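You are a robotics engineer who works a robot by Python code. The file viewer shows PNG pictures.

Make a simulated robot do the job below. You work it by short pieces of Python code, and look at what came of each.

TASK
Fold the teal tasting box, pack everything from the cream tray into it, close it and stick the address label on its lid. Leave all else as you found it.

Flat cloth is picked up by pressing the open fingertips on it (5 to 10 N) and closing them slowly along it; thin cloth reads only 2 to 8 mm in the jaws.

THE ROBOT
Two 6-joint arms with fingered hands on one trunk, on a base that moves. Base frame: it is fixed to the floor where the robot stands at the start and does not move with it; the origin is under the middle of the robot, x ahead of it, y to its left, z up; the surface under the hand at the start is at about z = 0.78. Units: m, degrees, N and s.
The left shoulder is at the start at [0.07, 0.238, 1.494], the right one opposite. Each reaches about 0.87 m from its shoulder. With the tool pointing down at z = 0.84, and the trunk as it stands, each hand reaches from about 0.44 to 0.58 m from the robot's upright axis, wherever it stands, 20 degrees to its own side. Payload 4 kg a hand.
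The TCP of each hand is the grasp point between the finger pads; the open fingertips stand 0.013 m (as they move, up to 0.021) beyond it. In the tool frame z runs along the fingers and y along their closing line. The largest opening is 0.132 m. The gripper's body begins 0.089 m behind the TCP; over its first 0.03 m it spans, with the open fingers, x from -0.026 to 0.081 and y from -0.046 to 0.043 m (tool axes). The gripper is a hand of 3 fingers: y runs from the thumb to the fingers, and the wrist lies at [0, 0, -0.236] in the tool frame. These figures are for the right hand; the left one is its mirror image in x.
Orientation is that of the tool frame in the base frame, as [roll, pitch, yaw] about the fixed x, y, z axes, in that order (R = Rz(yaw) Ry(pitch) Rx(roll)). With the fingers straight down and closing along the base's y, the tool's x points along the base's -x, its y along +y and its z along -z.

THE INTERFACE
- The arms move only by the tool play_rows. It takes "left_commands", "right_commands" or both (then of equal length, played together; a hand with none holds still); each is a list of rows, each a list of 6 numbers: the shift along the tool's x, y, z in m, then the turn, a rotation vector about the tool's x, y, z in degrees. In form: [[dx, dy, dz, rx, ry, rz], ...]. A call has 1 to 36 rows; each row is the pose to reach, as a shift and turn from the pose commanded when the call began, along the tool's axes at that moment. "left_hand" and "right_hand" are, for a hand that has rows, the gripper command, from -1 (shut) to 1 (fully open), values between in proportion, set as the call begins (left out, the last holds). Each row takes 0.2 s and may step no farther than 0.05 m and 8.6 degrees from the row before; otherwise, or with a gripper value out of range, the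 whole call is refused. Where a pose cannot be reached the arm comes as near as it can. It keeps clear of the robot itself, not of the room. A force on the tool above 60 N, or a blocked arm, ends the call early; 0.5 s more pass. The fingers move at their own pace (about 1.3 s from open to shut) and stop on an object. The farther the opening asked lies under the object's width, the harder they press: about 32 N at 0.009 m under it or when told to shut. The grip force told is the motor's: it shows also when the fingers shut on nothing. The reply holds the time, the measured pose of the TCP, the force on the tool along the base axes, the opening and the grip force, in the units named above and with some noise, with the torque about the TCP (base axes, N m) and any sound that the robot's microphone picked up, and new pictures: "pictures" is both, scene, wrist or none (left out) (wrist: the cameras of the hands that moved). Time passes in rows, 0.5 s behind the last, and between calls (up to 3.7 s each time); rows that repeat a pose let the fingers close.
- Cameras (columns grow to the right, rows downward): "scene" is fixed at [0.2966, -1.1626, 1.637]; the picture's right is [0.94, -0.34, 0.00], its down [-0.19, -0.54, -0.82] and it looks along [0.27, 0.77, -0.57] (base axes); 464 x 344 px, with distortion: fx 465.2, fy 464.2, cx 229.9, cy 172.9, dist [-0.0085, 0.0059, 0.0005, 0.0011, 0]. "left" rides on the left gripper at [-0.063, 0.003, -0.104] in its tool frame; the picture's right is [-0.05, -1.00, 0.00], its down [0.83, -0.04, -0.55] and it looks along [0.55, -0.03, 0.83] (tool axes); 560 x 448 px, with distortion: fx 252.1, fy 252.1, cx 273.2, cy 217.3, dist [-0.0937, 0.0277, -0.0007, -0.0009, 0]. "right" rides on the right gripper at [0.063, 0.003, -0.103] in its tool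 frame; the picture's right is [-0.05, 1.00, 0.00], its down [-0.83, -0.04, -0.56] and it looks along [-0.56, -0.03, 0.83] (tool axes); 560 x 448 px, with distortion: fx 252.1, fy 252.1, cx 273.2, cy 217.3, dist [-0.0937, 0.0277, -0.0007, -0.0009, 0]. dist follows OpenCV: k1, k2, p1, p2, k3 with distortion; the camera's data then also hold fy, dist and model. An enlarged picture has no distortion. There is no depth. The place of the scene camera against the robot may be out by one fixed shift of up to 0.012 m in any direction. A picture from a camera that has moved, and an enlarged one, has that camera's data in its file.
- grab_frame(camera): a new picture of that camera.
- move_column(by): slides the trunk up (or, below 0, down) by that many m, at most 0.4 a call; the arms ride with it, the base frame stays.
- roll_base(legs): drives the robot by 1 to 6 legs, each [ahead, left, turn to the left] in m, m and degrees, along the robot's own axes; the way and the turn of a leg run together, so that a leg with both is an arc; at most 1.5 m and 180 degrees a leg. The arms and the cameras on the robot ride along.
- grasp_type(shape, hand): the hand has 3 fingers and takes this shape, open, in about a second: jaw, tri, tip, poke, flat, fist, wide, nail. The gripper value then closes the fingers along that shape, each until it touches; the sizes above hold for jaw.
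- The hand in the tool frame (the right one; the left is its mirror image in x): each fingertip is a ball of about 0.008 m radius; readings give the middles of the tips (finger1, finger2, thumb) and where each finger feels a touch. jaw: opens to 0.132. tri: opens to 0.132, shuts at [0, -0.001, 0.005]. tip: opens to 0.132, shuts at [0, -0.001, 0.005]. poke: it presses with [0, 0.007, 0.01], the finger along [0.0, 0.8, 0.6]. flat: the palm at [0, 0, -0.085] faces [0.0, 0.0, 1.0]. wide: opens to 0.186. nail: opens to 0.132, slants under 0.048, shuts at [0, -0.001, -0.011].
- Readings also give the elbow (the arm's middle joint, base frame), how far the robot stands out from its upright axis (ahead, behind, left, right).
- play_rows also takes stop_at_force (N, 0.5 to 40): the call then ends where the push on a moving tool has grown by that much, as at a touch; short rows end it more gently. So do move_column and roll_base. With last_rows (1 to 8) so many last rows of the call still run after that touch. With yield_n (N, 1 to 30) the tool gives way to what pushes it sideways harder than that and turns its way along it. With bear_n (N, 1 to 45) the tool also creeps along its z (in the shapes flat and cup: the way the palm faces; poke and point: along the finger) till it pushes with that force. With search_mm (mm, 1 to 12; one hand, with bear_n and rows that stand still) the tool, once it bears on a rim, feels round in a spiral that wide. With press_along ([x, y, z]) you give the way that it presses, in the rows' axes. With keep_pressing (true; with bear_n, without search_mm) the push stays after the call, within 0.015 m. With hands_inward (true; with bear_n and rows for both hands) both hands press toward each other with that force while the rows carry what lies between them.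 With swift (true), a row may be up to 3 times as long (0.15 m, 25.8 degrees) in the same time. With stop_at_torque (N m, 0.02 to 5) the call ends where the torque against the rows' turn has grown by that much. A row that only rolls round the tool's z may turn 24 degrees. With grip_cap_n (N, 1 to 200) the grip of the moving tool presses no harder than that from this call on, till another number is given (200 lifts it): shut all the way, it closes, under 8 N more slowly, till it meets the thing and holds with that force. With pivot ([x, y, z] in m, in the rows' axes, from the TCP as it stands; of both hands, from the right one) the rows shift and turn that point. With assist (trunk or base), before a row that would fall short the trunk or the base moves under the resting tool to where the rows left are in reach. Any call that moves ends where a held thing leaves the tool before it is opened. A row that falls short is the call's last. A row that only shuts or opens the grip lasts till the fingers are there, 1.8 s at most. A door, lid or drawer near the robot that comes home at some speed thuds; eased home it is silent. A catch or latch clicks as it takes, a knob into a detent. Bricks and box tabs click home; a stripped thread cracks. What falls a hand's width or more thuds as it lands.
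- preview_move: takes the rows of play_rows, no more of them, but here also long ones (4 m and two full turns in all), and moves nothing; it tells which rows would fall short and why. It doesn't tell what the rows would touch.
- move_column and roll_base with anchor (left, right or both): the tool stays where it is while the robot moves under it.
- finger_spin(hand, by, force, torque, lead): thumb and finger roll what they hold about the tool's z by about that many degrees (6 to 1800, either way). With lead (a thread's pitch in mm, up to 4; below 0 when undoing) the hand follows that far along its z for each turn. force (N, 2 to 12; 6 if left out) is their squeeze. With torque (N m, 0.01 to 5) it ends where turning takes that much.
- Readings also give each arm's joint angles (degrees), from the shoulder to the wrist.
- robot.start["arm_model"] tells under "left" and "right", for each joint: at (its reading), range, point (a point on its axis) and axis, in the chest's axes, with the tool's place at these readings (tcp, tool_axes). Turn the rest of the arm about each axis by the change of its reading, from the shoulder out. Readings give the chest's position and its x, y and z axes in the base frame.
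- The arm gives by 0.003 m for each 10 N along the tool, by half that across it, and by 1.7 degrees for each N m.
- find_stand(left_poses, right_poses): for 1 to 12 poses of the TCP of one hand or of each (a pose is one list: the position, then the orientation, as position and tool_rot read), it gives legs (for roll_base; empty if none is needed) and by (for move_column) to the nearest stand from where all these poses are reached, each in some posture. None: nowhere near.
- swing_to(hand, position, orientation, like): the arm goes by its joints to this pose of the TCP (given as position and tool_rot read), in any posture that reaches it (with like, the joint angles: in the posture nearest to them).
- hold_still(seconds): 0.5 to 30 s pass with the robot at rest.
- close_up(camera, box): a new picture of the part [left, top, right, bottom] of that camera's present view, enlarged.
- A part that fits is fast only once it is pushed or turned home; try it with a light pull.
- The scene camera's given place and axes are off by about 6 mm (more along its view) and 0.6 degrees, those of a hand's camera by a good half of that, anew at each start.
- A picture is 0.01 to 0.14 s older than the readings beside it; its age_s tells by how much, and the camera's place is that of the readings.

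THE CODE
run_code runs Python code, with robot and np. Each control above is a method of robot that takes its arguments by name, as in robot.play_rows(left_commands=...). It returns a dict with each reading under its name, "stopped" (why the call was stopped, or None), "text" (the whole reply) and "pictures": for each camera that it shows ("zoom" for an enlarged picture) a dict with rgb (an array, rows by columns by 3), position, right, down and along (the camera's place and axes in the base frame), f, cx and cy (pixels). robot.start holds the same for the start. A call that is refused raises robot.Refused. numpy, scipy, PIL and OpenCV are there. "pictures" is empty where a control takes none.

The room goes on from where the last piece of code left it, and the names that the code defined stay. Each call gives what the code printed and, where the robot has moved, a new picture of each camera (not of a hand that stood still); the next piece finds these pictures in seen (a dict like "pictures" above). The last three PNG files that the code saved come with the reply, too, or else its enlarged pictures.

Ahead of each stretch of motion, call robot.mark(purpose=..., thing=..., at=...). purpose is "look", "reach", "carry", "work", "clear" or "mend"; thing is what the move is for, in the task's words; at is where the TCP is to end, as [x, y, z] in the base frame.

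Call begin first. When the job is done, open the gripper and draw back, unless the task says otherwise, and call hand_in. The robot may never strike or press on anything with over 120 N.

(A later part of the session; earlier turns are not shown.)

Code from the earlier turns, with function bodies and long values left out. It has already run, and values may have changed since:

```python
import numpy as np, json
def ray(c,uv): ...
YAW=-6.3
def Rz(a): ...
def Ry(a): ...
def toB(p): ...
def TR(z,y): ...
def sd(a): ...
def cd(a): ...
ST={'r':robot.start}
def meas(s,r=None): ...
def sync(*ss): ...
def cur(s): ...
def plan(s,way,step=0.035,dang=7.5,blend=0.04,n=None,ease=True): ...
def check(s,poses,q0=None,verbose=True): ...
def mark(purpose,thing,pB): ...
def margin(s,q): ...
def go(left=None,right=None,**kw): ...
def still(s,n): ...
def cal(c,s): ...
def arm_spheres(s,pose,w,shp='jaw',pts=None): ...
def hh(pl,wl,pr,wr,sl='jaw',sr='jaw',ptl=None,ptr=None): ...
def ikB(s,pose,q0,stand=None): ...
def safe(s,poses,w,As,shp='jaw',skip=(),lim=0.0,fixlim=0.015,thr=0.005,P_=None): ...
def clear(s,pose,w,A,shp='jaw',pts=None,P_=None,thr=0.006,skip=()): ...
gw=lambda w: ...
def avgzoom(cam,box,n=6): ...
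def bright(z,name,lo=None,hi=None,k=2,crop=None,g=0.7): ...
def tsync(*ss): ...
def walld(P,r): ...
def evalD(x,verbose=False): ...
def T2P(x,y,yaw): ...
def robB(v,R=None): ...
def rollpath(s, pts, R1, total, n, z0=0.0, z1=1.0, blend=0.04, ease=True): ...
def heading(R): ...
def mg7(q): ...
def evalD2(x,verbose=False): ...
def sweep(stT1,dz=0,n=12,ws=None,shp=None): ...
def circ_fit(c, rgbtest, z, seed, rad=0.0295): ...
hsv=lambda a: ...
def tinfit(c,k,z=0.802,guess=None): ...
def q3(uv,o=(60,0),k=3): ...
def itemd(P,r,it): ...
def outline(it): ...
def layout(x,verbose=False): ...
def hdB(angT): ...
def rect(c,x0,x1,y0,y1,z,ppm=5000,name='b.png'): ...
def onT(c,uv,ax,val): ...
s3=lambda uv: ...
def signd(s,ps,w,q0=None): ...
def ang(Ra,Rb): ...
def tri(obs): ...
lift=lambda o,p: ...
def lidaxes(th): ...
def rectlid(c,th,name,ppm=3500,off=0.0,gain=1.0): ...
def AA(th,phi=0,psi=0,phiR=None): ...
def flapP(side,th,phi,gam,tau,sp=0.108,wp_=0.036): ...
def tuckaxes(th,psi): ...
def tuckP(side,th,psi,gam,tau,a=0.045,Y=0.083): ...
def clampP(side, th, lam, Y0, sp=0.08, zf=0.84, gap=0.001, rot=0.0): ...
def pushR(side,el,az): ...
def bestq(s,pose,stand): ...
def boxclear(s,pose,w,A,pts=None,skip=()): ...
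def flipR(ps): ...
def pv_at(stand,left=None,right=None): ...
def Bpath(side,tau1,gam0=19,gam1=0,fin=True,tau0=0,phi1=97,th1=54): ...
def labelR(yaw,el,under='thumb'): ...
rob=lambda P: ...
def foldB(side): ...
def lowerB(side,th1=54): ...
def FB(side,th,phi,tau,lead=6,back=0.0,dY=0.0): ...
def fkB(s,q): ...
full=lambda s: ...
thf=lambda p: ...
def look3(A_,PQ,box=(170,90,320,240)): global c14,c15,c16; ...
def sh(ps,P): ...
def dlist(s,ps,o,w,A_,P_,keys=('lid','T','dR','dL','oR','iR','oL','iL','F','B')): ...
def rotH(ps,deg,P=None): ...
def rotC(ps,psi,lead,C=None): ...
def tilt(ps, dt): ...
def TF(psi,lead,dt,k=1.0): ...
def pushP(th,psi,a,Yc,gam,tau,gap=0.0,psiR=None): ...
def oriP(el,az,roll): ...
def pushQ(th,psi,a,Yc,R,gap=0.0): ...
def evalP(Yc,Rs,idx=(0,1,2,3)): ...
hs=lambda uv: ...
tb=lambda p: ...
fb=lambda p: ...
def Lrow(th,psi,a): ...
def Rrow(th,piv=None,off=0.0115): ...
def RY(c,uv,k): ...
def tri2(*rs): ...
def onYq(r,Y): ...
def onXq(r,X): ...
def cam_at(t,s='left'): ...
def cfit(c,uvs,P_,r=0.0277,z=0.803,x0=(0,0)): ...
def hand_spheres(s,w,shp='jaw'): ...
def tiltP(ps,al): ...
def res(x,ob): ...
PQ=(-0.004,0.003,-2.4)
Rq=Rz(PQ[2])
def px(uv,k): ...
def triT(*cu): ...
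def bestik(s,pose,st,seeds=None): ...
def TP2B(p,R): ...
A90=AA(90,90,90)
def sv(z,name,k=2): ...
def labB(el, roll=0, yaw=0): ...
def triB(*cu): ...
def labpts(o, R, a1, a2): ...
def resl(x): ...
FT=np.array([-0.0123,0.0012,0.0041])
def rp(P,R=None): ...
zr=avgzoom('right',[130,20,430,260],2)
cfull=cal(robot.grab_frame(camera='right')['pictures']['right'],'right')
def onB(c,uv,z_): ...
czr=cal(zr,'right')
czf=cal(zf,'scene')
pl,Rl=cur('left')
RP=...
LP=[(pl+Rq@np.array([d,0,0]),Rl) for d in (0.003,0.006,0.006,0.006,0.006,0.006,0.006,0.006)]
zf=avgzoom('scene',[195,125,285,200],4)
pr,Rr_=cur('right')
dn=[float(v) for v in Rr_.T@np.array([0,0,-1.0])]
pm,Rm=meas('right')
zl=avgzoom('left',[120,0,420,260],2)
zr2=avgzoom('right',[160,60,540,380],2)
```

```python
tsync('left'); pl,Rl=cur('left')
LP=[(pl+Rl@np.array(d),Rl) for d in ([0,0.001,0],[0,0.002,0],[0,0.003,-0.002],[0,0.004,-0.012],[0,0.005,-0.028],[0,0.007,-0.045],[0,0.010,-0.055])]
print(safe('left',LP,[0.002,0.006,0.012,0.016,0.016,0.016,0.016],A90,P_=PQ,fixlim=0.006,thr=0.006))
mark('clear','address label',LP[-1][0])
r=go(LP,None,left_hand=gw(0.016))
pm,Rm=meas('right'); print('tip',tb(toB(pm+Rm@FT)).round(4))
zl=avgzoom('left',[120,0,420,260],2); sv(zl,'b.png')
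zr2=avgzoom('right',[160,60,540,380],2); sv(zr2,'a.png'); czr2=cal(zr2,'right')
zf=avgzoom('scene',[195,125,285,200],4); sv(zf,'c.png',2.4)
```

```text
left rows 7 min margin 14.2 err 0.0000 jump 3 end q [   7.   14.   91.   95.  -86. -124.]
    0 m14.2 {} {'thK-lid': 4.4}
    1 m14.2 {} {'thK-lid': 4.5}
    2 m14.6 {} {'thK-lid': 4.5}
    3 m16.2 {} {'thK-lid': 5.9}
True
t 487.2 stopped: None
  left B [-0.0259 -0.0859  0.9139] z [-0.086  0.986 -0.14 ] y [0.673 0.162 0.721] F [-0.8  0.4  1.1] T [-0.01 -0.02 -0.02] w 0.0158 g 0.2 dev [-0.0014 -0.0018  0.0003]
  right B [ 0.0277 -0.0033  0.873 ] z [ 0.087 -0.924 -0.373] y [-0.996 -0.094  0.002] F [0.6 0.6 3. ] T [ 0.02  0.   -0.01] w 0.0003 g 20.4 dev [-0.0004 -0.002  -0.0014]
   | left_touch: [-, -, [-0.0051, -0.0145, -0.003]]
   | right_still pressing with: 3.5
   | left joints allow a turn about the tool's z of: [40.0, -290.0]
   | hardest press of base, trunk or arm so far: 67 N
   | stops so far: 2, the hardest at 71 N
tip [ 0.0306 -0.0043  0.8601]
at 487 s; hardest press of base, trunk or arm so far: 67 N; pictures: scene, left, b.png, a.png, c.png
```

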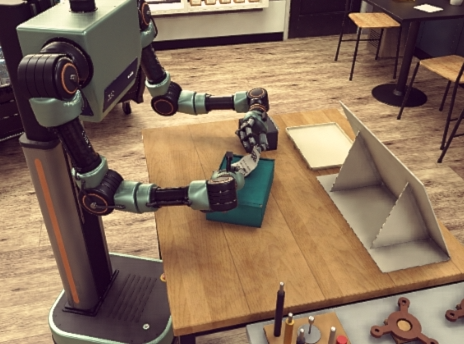

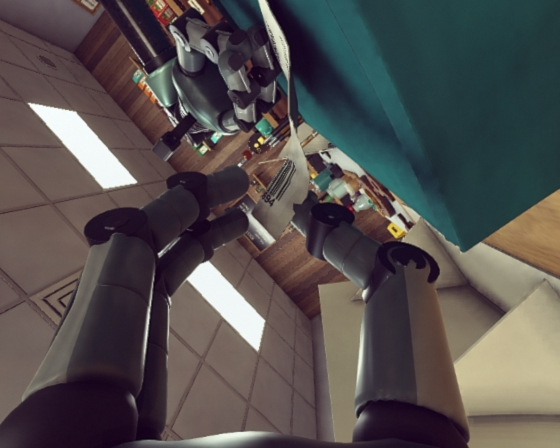

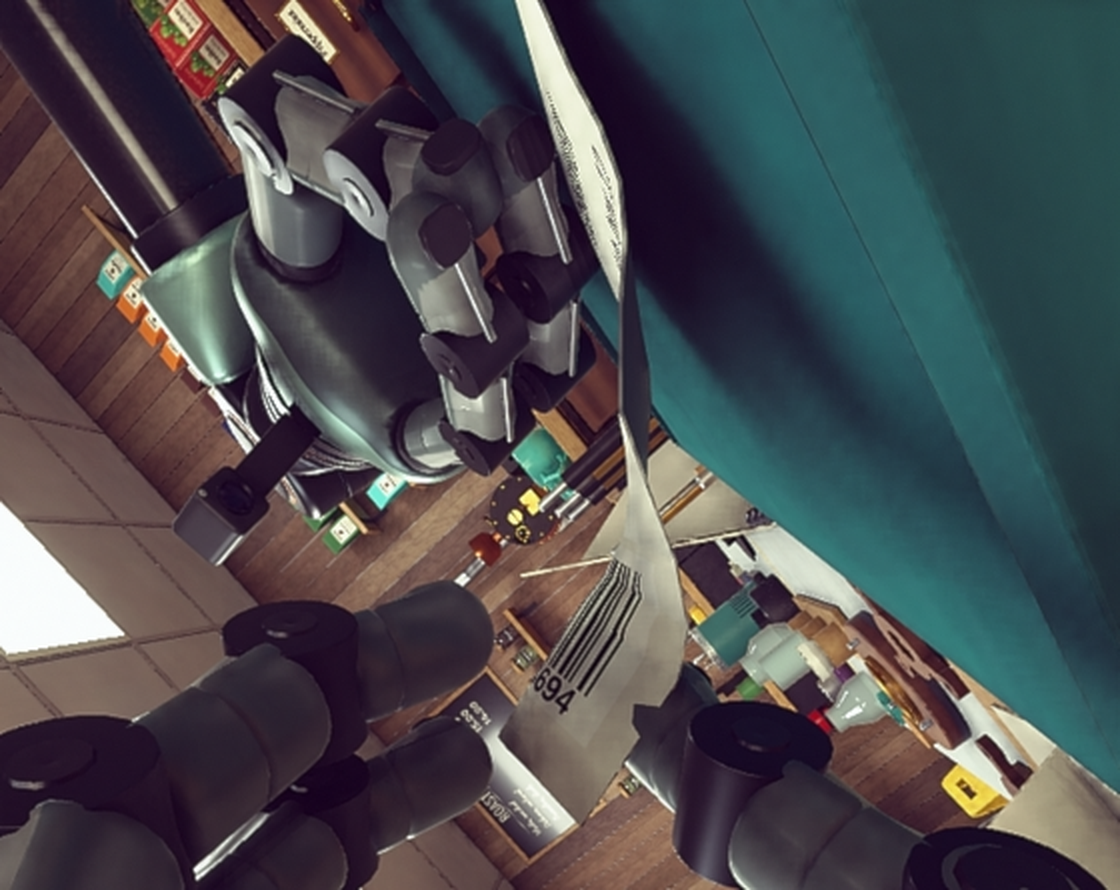

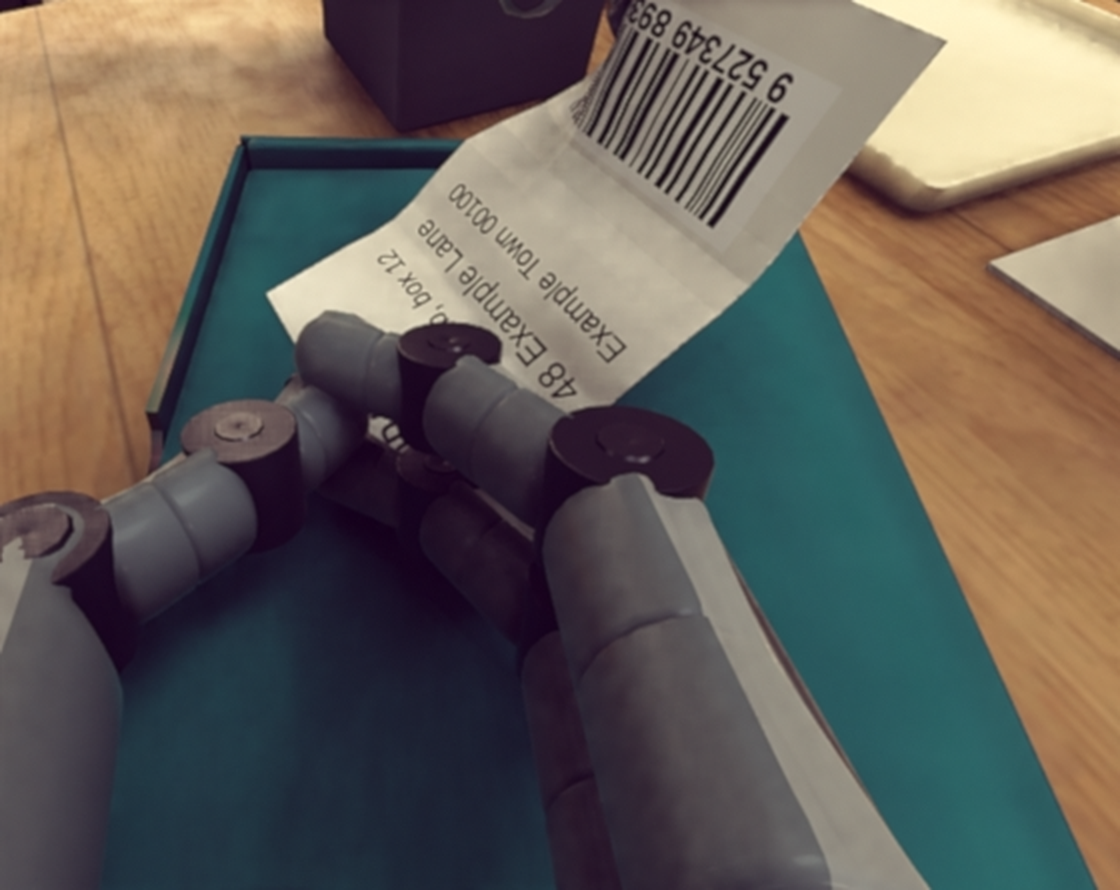

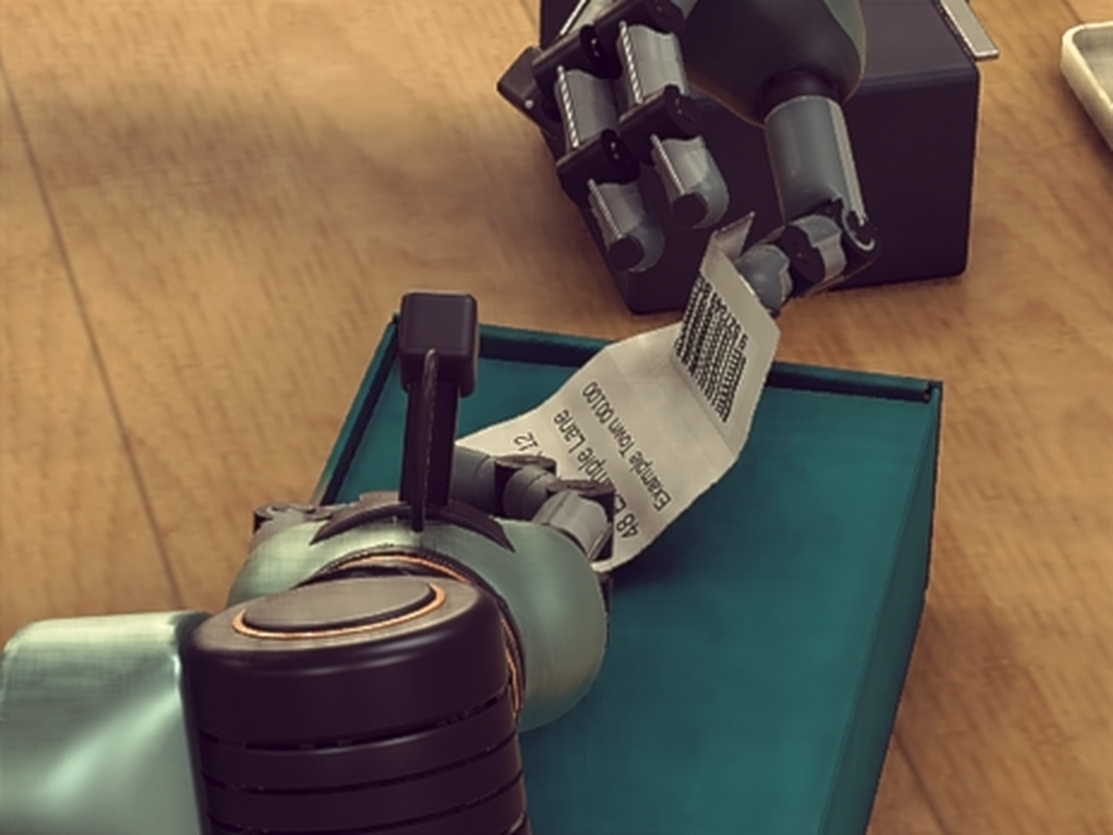

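```python
za=avgzoom('left',[230,130,370,250],3); sv(za,'a.png')
zb=avgzoom('right',[280,0,520,190],3); sv(zb,'b.png')
zc=avgzoom('left',[140,0,330,150],3); sv(zc,'c.png')
pm,Rm=meas('right'); ps_=(toB(pm),Rz(YAW).T@Rm)
print(clear('right',ps_,0.001,AA(93,90,90),'jaw',None,PQ,0.012))
print(ST['r']['text'])
```

```text
{'fatip-lid': -0.7, 'fa0-lid': 2.9, 'fa1-lid': 4.5, 'thtip-lid': 11.2}
time: 487.2
left_position: [0.7553, -0.0825, 0.9139]
left_tool_rot: [101.0, -42.7, -33.1]
left_force: [0.5, -0.8, 1.1]
left_ft_torque: [0.02, 0.01, -0.02]
left_width: 0.0158
left_finger_force: 0.2
left_shape: wide
left_fingertips: [[-0.0119, 0.0159, 0.0065], [0.012, 0.0154, 0.0047], [0.0, -0.0183, 0.0044]]
left_touch: [-, -, [-0.0051, -0.0145, -0.003]]
left_joint angles: [6.6, 14.6, 0.0, 92.0, 95.7, -85.4, -124.0]
left_elbow: [0.582, 0.2867, 0.9324]
right_position: [0.6671, -0.1263, 0.873]
right_tool_rot: [179.7, -68.1, 65.1]
right_force: [-0.8, -0.2, 3.0]
right_still pressing with: 3.5
right_ft_torque: [-0.02, 0.01, -0.01]
right_width: 0.0003
right_finger_force: 20.4
right_shape: wide
right_fingertips: [[0.0119, 0.0016, 0.0039], [-0.0123, 0.0012, 0.0041], [-0.0001, -0.002, 0.0021]]
right_joint angles: [5.3, -4.9, 0.0, 97.7, 64.8, -100.7, 9.7]
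right_elbow: [0.3046, -0.1639, 0.9196]
left joints allow a turn about the tool's z of: [40.0, -290.0]
trunk travel left (down, up): [-0.681, 0.259]
robot x, y, heading: [0.2998, 0.0842, -30.8]
stands out: [0.521, 0.266, 0.377, 0.296]
chest position: [0.3033, 0.0839, 1.2339]
chest axes: [[0.8576, -0.5143, -0.0018], [0.5143, 0.8576, -0.0006], [0.0019, -0.0004, 1.0]]
hardest press of base, trunk or arm so far: 67 N
stops so far: 2, the hardest at 71 N
at 487 s; hardest press of base, trunk or arm so far: 67 N; pictures: a.png, b.png, c.png
```

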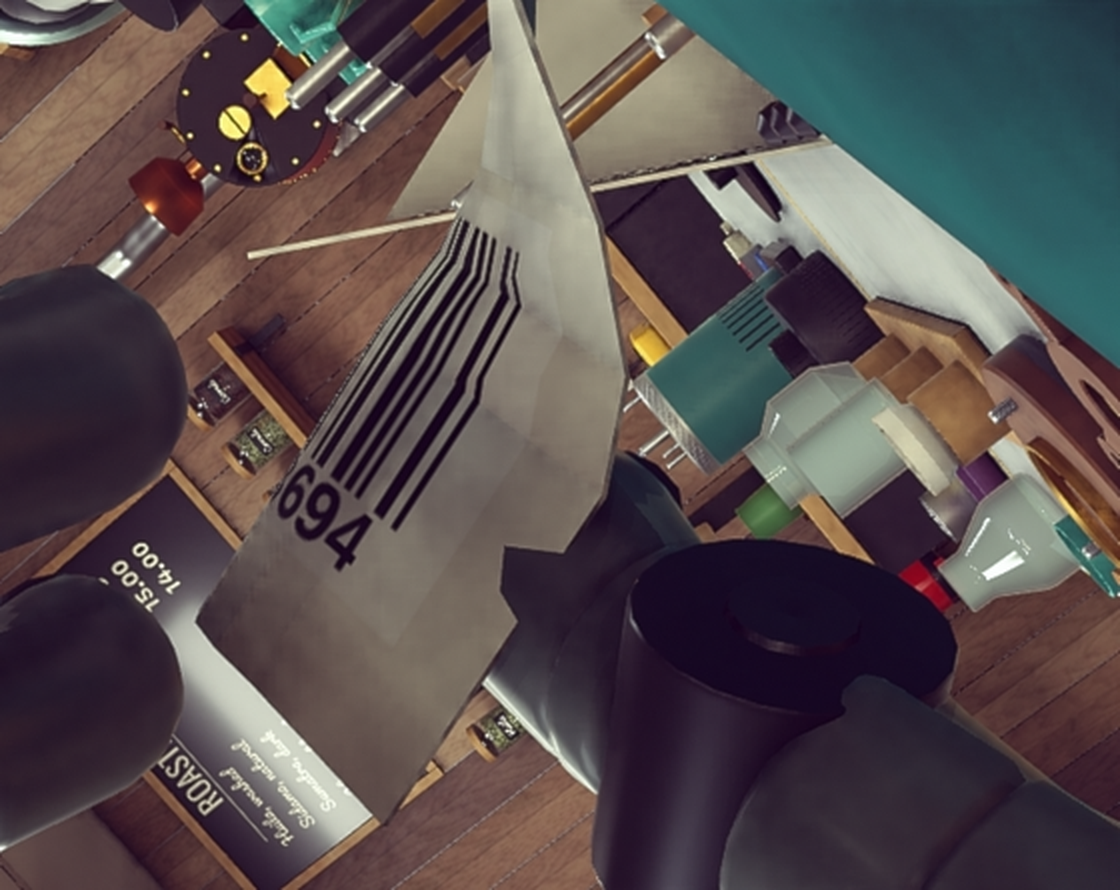

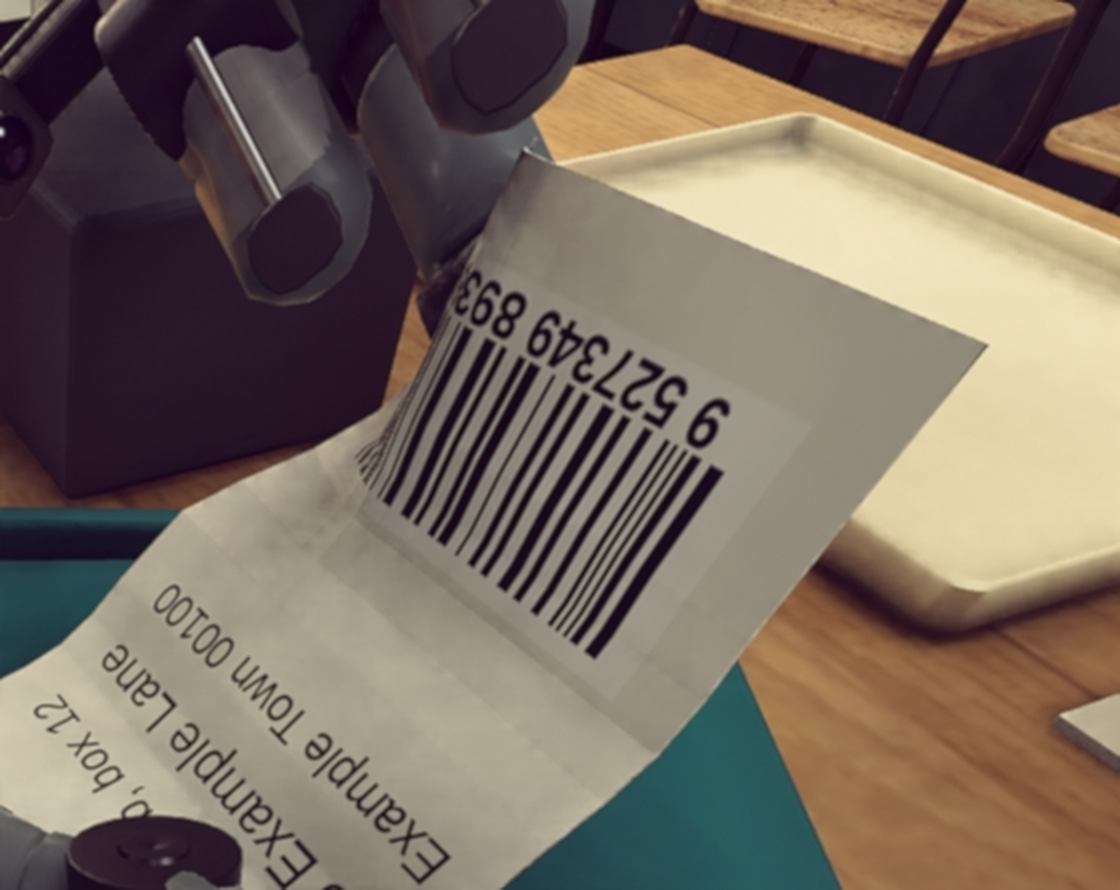

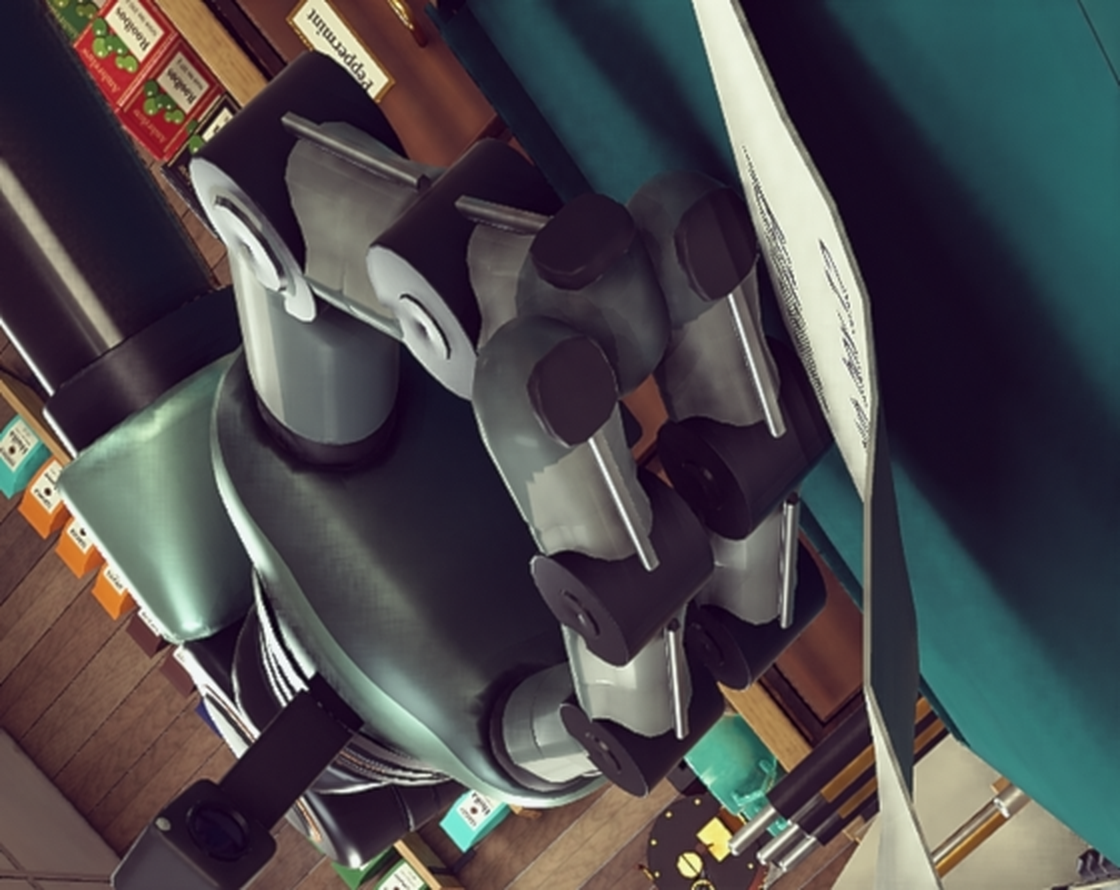

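```python
cA=cal(za,'left'); cB=cal(zb,'right'); cC=cal(zc,'left'); cS=cal(zf,'scene'); cR2=czr2; cL2=cal(zl,'left')
def tq(*cu):
    p,e=triB(*cu); return tb(p).round(4),[float(v) for v in e]
K={}
K['heldY+']=tq((cB,px((988,346),2)),(cS,px((779,331),2.4)))
K['C1']=tq((cB,px((526,158),2)),(cS,px((714,232),2.4)),(cA,px((197,620),2)))
K['C0']=tq((cS,px((751,213),2.4)),(cA,px((385,822),2)))
K['h1Y+']=tq((cB,px((660,750),2)),(cS,px((738,457),2.4)))
K['h1Y-']=tq((cB,px((183,510),2)),(cS,px((607,346),2.4)))
K['h1Y-l']=tq((cB,px((183,510),2)),(cS,px((607,346),2.4)),(cC,px((866,690),2)))
K['h2Y-']=tq((cR2,px((393,220),2)),(cS,px((530,409),2.4)),(cC,px((868,300),2)))
pm,Rm=meas('left'); pL=tb(toB(pm)); RL=Rq.T@Rz(YAW).T@Rm
for k,(p,e) in K.items(): print(k,p,e,'tool',(RL.T@(p-pL)).round(4))
print('thumb tip',(pL+RL@[0,-0.0183,0.0044]).round(4),'touch',(pL+RL@[-0.0051,-0.0145,-0.003]).round(4))
for z_ in (0.853,0.860,0.866): print('free -Y',onB(cR2,px((267,293),2),z_).round(4))
zd=avgzoom('left',[100,0,400,120],3); sv(zd,'a.png')
ze=avgzoom('right',[230,150,400,290],4); bright(ze,'b.png')
zg=avgzoom('scene',[215,135,292,192],6); sv(zg,'c.png',2.4)
```

```text
heldY+ [-0.0475 -0.0346  0.9237] [1.1, 1.1] tool [ 0.0283 -0.002   0.0565]
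C1 [-0.0208 -0.0793  0.9228] [1.7, 1.5, 1.1] tool [0.008  0.0066 0.0093]
C0 [-0.0279 -0.1004  0.9184] [0.2, 0.2] tool [ 0.0102 -0.0053 -0.0099]
h1Y+ [-0.0388 -0.0286  0.887 ] [1.3, 1.3] tool [-0.003  -0.0216  0.0664]
h1Y- [ 0.0098 -0.0977  0.8709] [1.0, 1.0] tool [-0.0497 -0.0139 -0.0054]
h1Y-l [ 0.0085 -0.0867  0.8784] [2.4, 1.1, 1.3] tool [-0.0437 -0.0073  0.0045]
h2Y- [ 0.0258 -0.0745  0.8626] [1.8, 1.1, 2.0] tool [-0.0671 -0.0048  0.0165]
thumb tip [-0.0309 -0.0889  0.9001] touch [-0.0237 -0.0954  0.9004]
free -Y [ 0.0579 -0.0542  0.853 ]
free -Y [ 0.0555 -0.0469  0.86  ]
free -Y [ 0.0535 -0.0406  0.866 ]
at 487 s; hardest press of base, trunk or arm so far: 67 N; pictures: a.png, b.png, c.png
```

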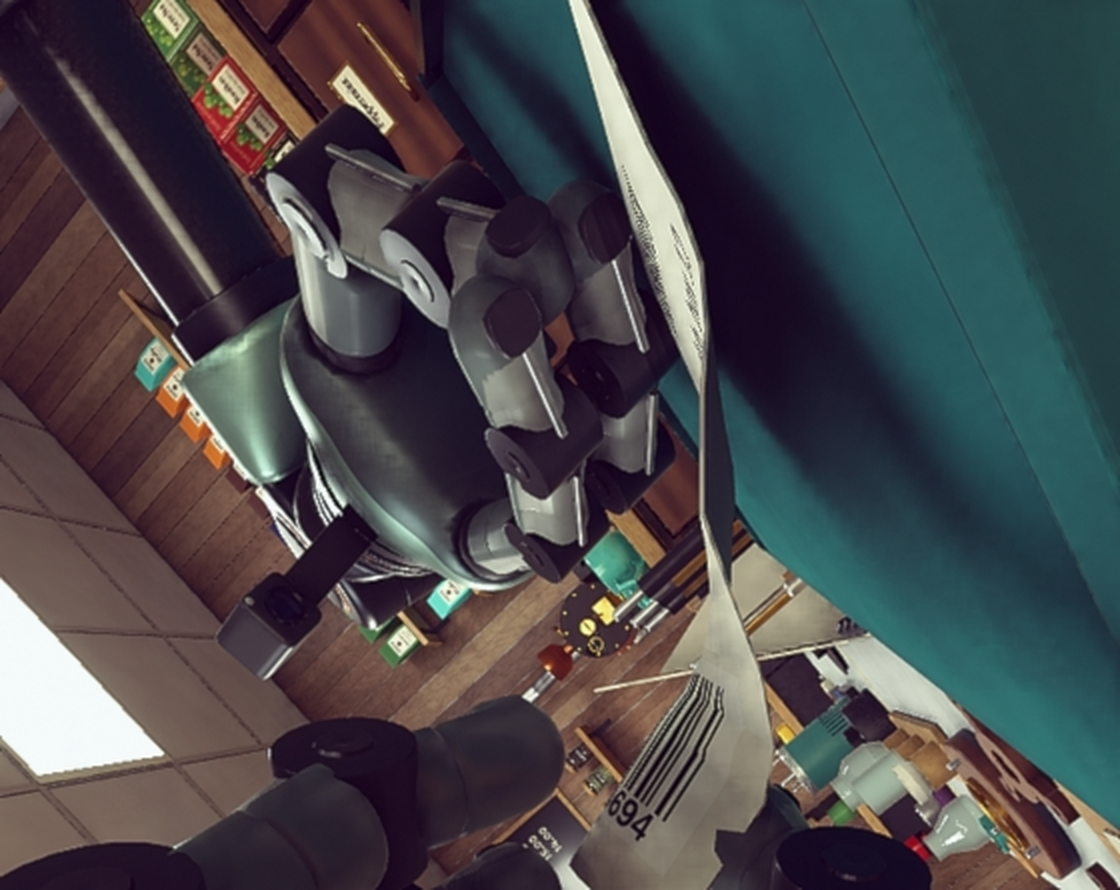

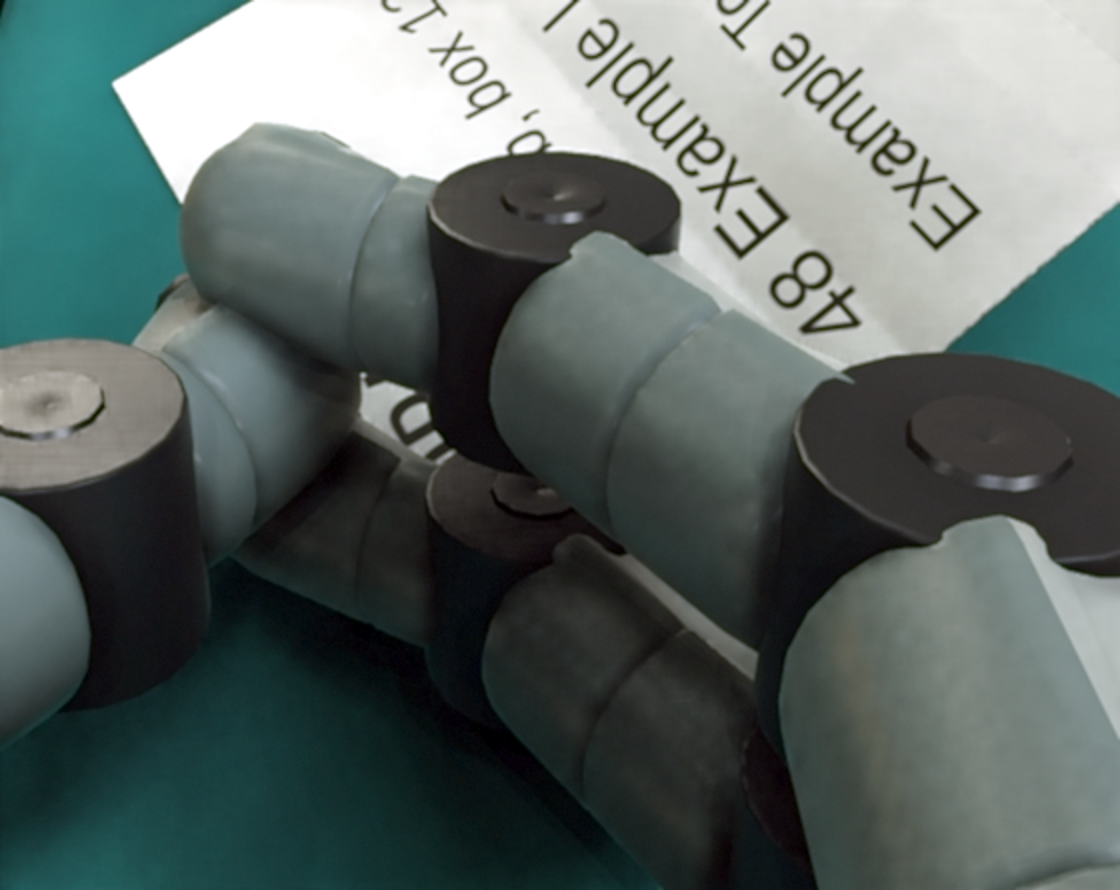

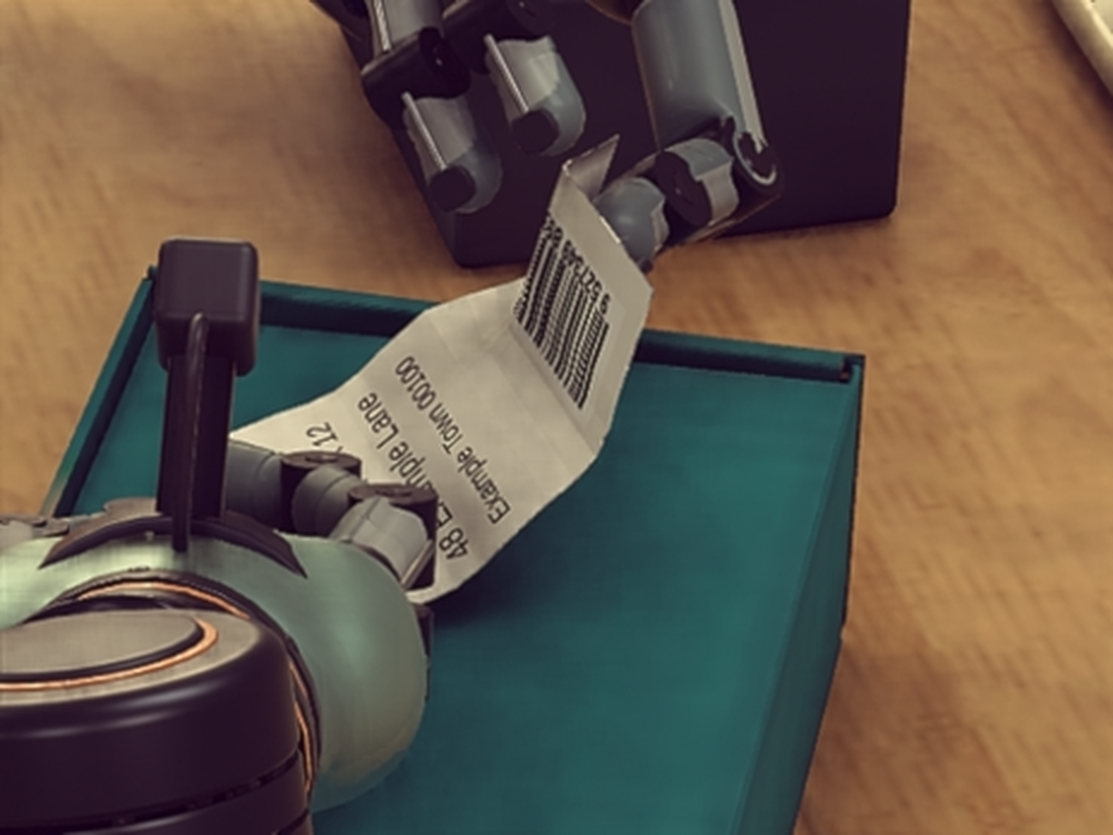

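```python
sync('right'); tsync('left')
def rpR(el,roll,yaw=8): return Rq@Rz(yaw)@Ry(roll)@TR(np.array([0,-cd(el),-sd(el)]),[-1,0,0])
RP2=rpR(22,22); print(RP2.round(2))
q=ST['r']['right_joint angles']
for P in ([0.033,-0.004,0.860],[0.033,0.012,0.860],[-0.005,0.0,0.862]):
    ps_=rp(P,RP2); qq,e,pt=ikB('right',ps_,q); print(round(margin('right',qq),1),e,clear('right',ps_,0.001,AA(93.5,90,90),'jaw',pt,PQ,0.03))
n_,P_,r_=arm_spheres('right',rp([0.033,0.0,0.860],RP2),0.001)
for a,b,c in zip(n_,P_,r_):
    if a.startswith(('fa','th')): print(a,tb(b).round(3),round(b[2]-c,3))
```

```text
[[ 0.38 -0.92 -0.05]
 [-0.34 -0.09 -0.94]
 [ 0.86  0.37 -0.35]]
4.8 6.695931529578277e-07 {'thtip-F': 22.8, 'th0-F': 20.7, 'th1-F': 8.6, 'th2-F': 6.5, 'palm-F': 21.5, 'fctip-lid': 24.2, 'fc0-lid': 29.9, 'fatip-lid': 3.1, 'fa0-lid': 8.7, 'fa1-lid': 12.3, 'fa2-lid': 27.8, 'thtip-lid': 7.8, 'th0-lid': 10.8, 'th1-lid': 11.8, 'th2-lid': 15.7, 'palm-lid': 26.1, 'abox-lid': 21.7, 'thtip-T': 16.5, 'th0-T': 16.3, 'th1-T': 14.7, 'th2-T': 15.7, 'palm-T': 27.2, 'palm-eFL': 22.5, 'body-eFL': 27.2, 'abox-eFL': 17.0, 'palm-oL': 19.6, 'body-oL': 22.9, 'abox-oL': 11.5, 'palm-iL': 18.2, 'body-iL': 23.2, 'abox-iL': 13.7, 'palm-dL': 26.2, 'abox-dL': 21.7}
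8.2 8.499183884557516e-07 {'thtip-F': 22.6, 'th0-F': 20.1, 'th1-F': 8.6, 'th2-F': 6.5, 'palm-F': 21.7, 'fctip-lid': 24.2, 'fc0-lid': 29.9, 'fatip-lid': 3.1, 'fa0-lid': 8.7, 'fa1-lid': 12.3, 'fa2-lid': 27.8, 'thtip-lid': 7.8, 'th0-lid': 10.8, 'th1-lid': 11.8, 'th2-lid': 15.7, 'palm-lid': 27.5, 'thtip-T': 16.5, 'th0-T': 16.3, 'th1-T': 14.7, 'th2-T': 15.7, 'palm-T': 29.9, 'th2-eFL': 28.7, 'palm-eFL': 21.4, 'body-eFL': 29.7, 'abox-eFL': 25.0, 'th2-oL': 27.3, 'palm-oL': 17.6, 'body-oL': 24.9, 'abox-oL': 19.6, 'th2-iL': 24.0, 'palm-iL': 18.2, 'body-iL': 26.7, 'abox-iL': 24.0, 'palm-dL': 27.5}
6.4 5.731279608432408e-07 {'fctip-lid': 23.9, 'fc0-lid': 29.6, 'fatip-lid': 2.8, 'fa0-lid': 8.4, 'fa1-lid': 12.0, 'fa2-lid': 27.4, 'thtip-lid': 7.5, 'th0-lid': 10.4, 'th1-lid': 11.4, 'th2-lid': 14.9, 'palm-lid': 25.8, 'abox-lid': 23.5, 'palm-eFL': 25.4, 'abox-eBL': 23.2, 'palm-oL': 20.5, 'body-oL': 25.0, 'abox-oL': 14.7, 'palm-iL': 19.7, 'body-iL': 25.6, 'abox-iL': 17.5, 'palm-dL': 25.8, 'abox-dL': 23.5}
fatip [ 0.026 -0.002  0.863] 0.854
fa0 [0.021 0.007 0.868] 0.86
fa1 [0.016 0.015 0.874] 0.864
fa1 [0.011 0.022 0.879] 0.869
fa1 [0.007 0.03  0.883] 0.873
fa1 [0.003 0.037 0.888] 0.877
fa2 [-0.001  0.044  0.893] 0.881
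fa2 [0.002 0.055 0.895] 0.884
fa2 [0.005 0.065 0.898] 0.886
fa2 [0.008 0.076 0.9  ] 0.889
thtip [ 0.048 -0.002  0.867] 0.858
th0 [0.051 0.009 0.869] 0.86
th1 [0.055 0.02  0.872] 0.861
th1 [0.06  0.028 0.873] 0.863
th1 [0.064 0.037 0.874] 0.863
th1 [0.068 0.045 0.875] 0.864
th2 [0.073 0.053 0.876] 0.864
th2 [0.071 0.063 0.881] 0.869
th2 [0.069 0.073 0.885] 0.873
th2 [0.067 0.083 0.89 ] 0.877
at 487 s; hardest press of base, trunk or arm so far: 67 N; pictures: scene
```

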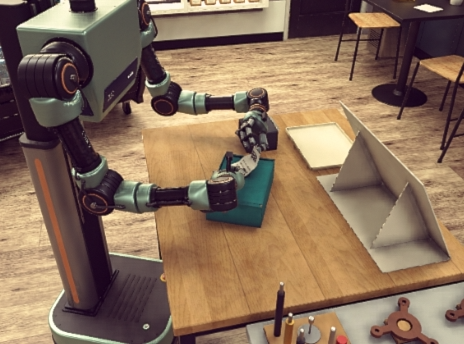

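```python
RP2=rpR(22,18); RH=rp([0.036,0.040,0.895],RP2)
pr,Rr_=cur('right')
RP=plan('right',[(pr+[0.002,0.008,0.015],Rr_),RH],step=0.025,dang=6,blend=0.01)
mark('mend','address label',RH[0])
r=go(None,RP,quiet=True)
z1=avgzoom('right',[130,0,530,320],2); sv(z1,'a.png')
mark('mend','address label',cur('left')[0])
r=go(still('left',6),None,left_hand=-1.0,grip_cap_n=6)
print(r['left_fingertips'])
zl=avgzoom('left',[120,0,420,260],2); sv(zl,'b.png')
zf=avgzoom('scene',[195,120,295,200],4); sv(zf,'c.png',2.4)
```

```text
t 494.0 stopped: None
  left B [-0.0263 -0.0867  0.9143] z [-0.085  0.987 -0.139] y [0.674 0.16  0.722] F [ 0.4  0.1 -0.8] T [-0.02 -0.01 -0.02] w 0.0014 g 5.1 dev [-0.0017 -0.0024  0.0004]
  right B [0.0378 0.0417 0.9048] z [-0.025 -0.932 -0.36 ] y [-0.947 -0.094  0.308] F [ 0.6 -0.6  0.6] T [-0.03 -0.02 -0.04] w 0.0003 g 20.2 dev [-0.001   0.0006 -0.0021]
   | left_mean force: [-0.03, 0.01, -0.06]
   | left_touch: [[-0.0108, -0.0042, 0.0038], [0.0108, -0.0032, 0.0045], [-0.0007, -0.0037, 0.0042]]
   | right_mean force: [-0.02, 0.07, 0.04]
   | left joints allow a turn about the tool's z of: [40.0, -290.0]
   | hardest press of base, trunk or arm so far: 67 N
   | stops so far: 2, the hardest at 71 N
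[[-0.0123, 0.0026, 0.0053], [0.0114, 0.0029, 0.0044], [-0.0004, -0.0119, 0.0034]]
at 498 s; hardest press of base, trunk or arm so far: 67 N; pictures: scene, right, left, a.png, b.png, c.png
```

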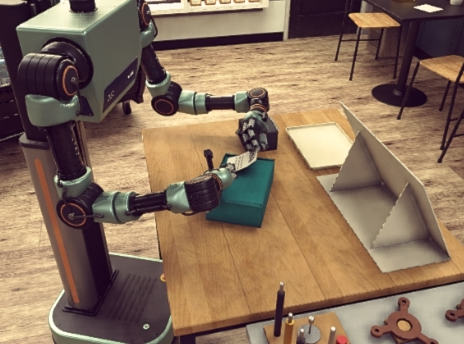

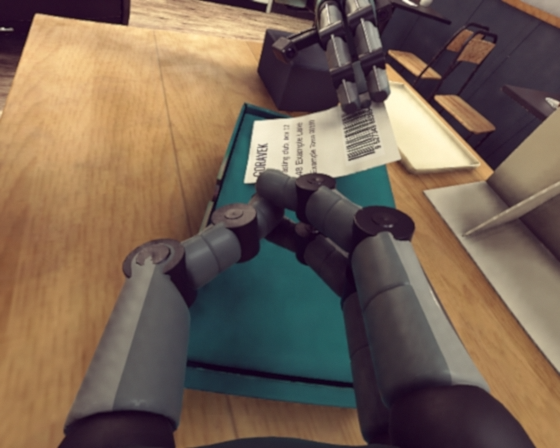

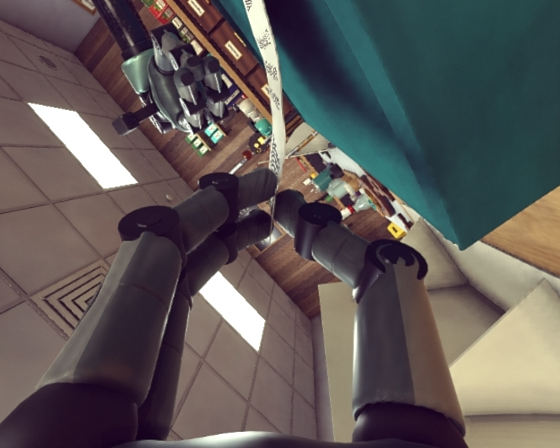

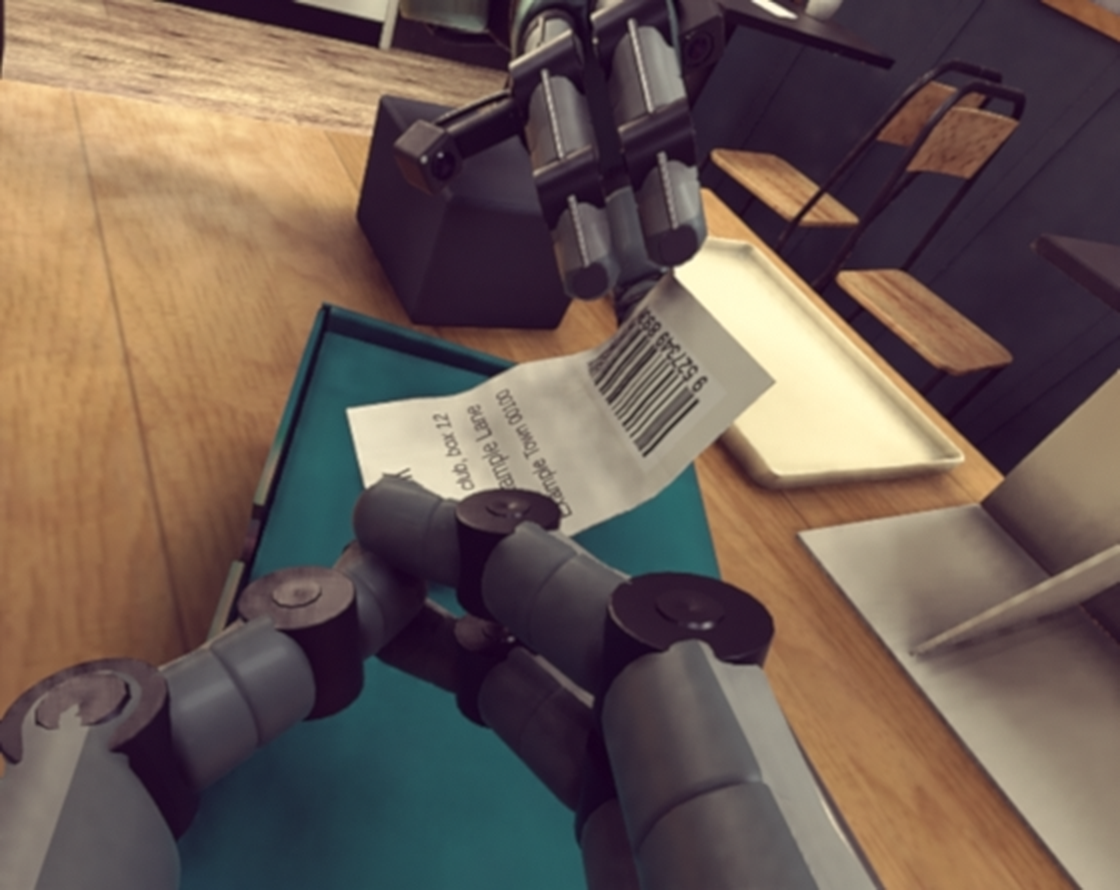

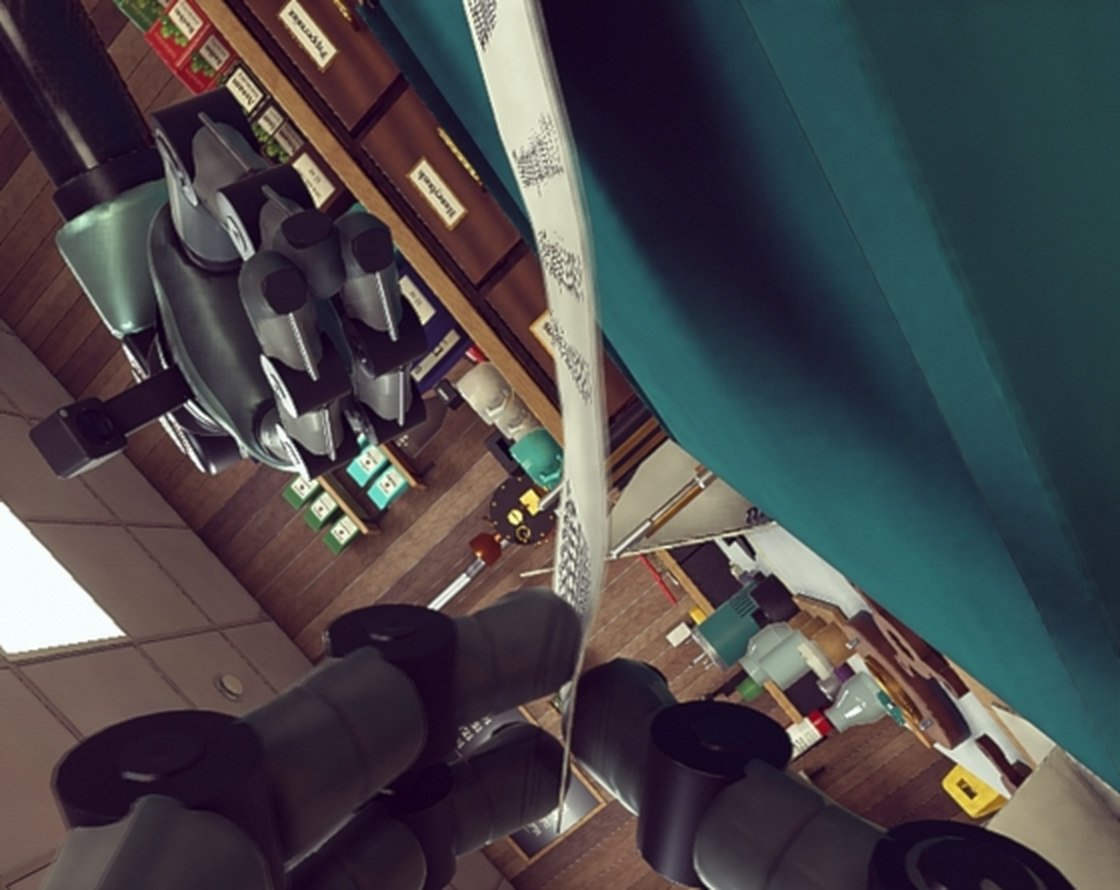

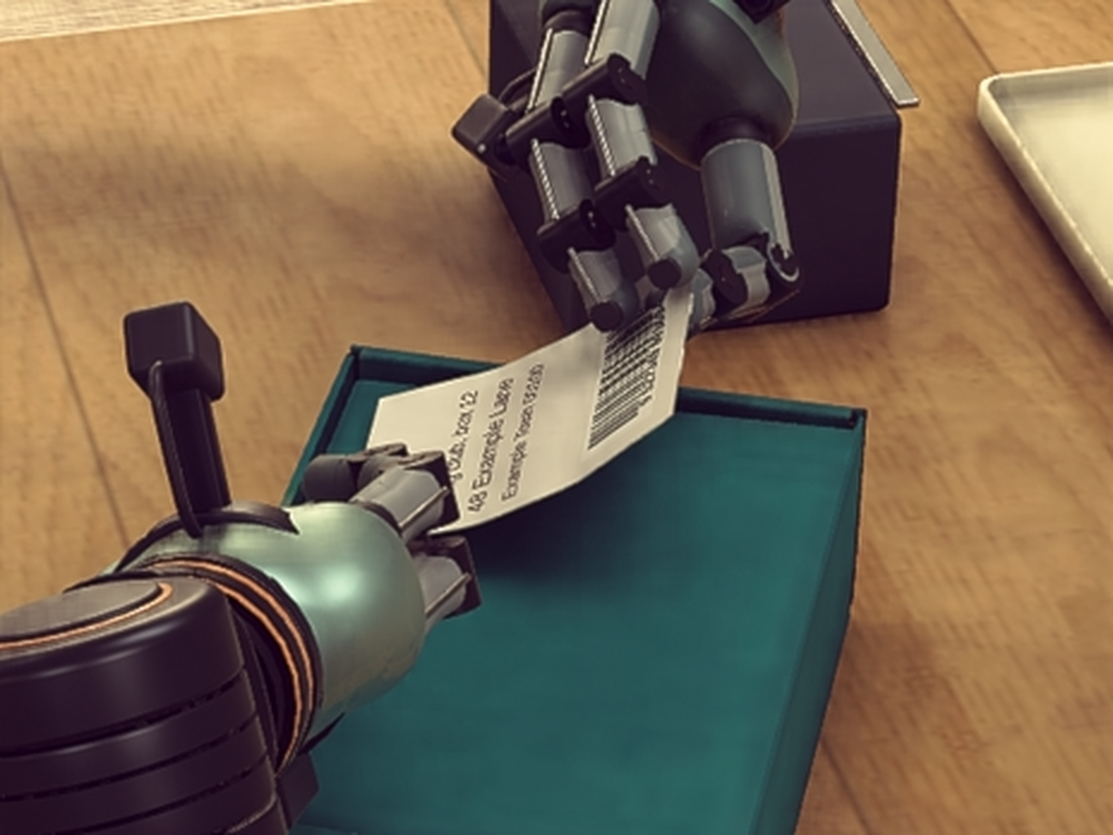

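```python
tsync('left'); pl,Rl=cur('left'); print(tb(pl).round(4))
LP=[(fb(np.array(p)),Rl) for p in ([-0.021,-0.079,0.915],[-0.023,-0.063,0.915],[-0.027,-0.046,0.911],[-0.030,-0.037,0.904],[-0.031,-0.035,0.8995],[-0.031,-0.035,0.8985])]
print(safe('left',LP,0.001,AA(93,90,90),P_=PQ,fixlim=0.006,thr=0.006),min(hh(l,0.001,cur('right'),0.001)[2] for l in LP))
mark('mend','address label',LP[-1][0])
r=go(LP,None)
zl=avgzoom('left',[120,0,420,260],2); sv(zl,'b.png')
zr2=avgzoom('right',[160,60,540,380],2); sv(zr2,'a.png'); czr2=cal(zr2,'right')
zf=avgzoom('scene',[195,125,285,200],4); sv(zf,'c.png',2.4); czf=cal(zf,'scene')
```

```text
[-0.0173 -0.0887  0.9138]
left rows 6 min margin 14.1 err 0.0000 jump 3 end q [   9.    5.   88.   86.  -86. -126.]
    5 m14.1 {} {'thK-lid': 5.1}
True 64.2
t 503.6 stopped: None
  left B [-0.0362 -0.0309  0.8973] z [-0.085  0.987 -0.139] y [0.674 0.16  0.722] F [-0.1  0.  -0.6] T [-0.01  0.   -0.02] w 0.0 g 6.2 dev [ 0.0002 -0.0002 -0.0012]
  right B [0.0377 0.0419 0.9047] z [-0.023 -0.932 -0.36 ] y [-0.947 -0.095  0.308] F [-0.7 -1.1  1.1] T [ 0.03 -0.01 -0.02] w 0.0003 g 19.9 dev [-0.0011  0.0007 -0.0022]
   | left_touch: [[-0.0104, -0.0043, 0.0043], [0.0122, -0.0028, 0.004], [0.0001, -0.0041, 0.0037]]
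   | left joints allow a turn about the tool's z of: [40.0, -290.0]
   | hardest press of base, trunk or arm so far: 67 N
   | stops so far: 2, the hardest at 71 N
at 510 s; hardest press of base, trunk or arm so far: 67 N; pictures: scene, left, b.png, a.png, c.png
```

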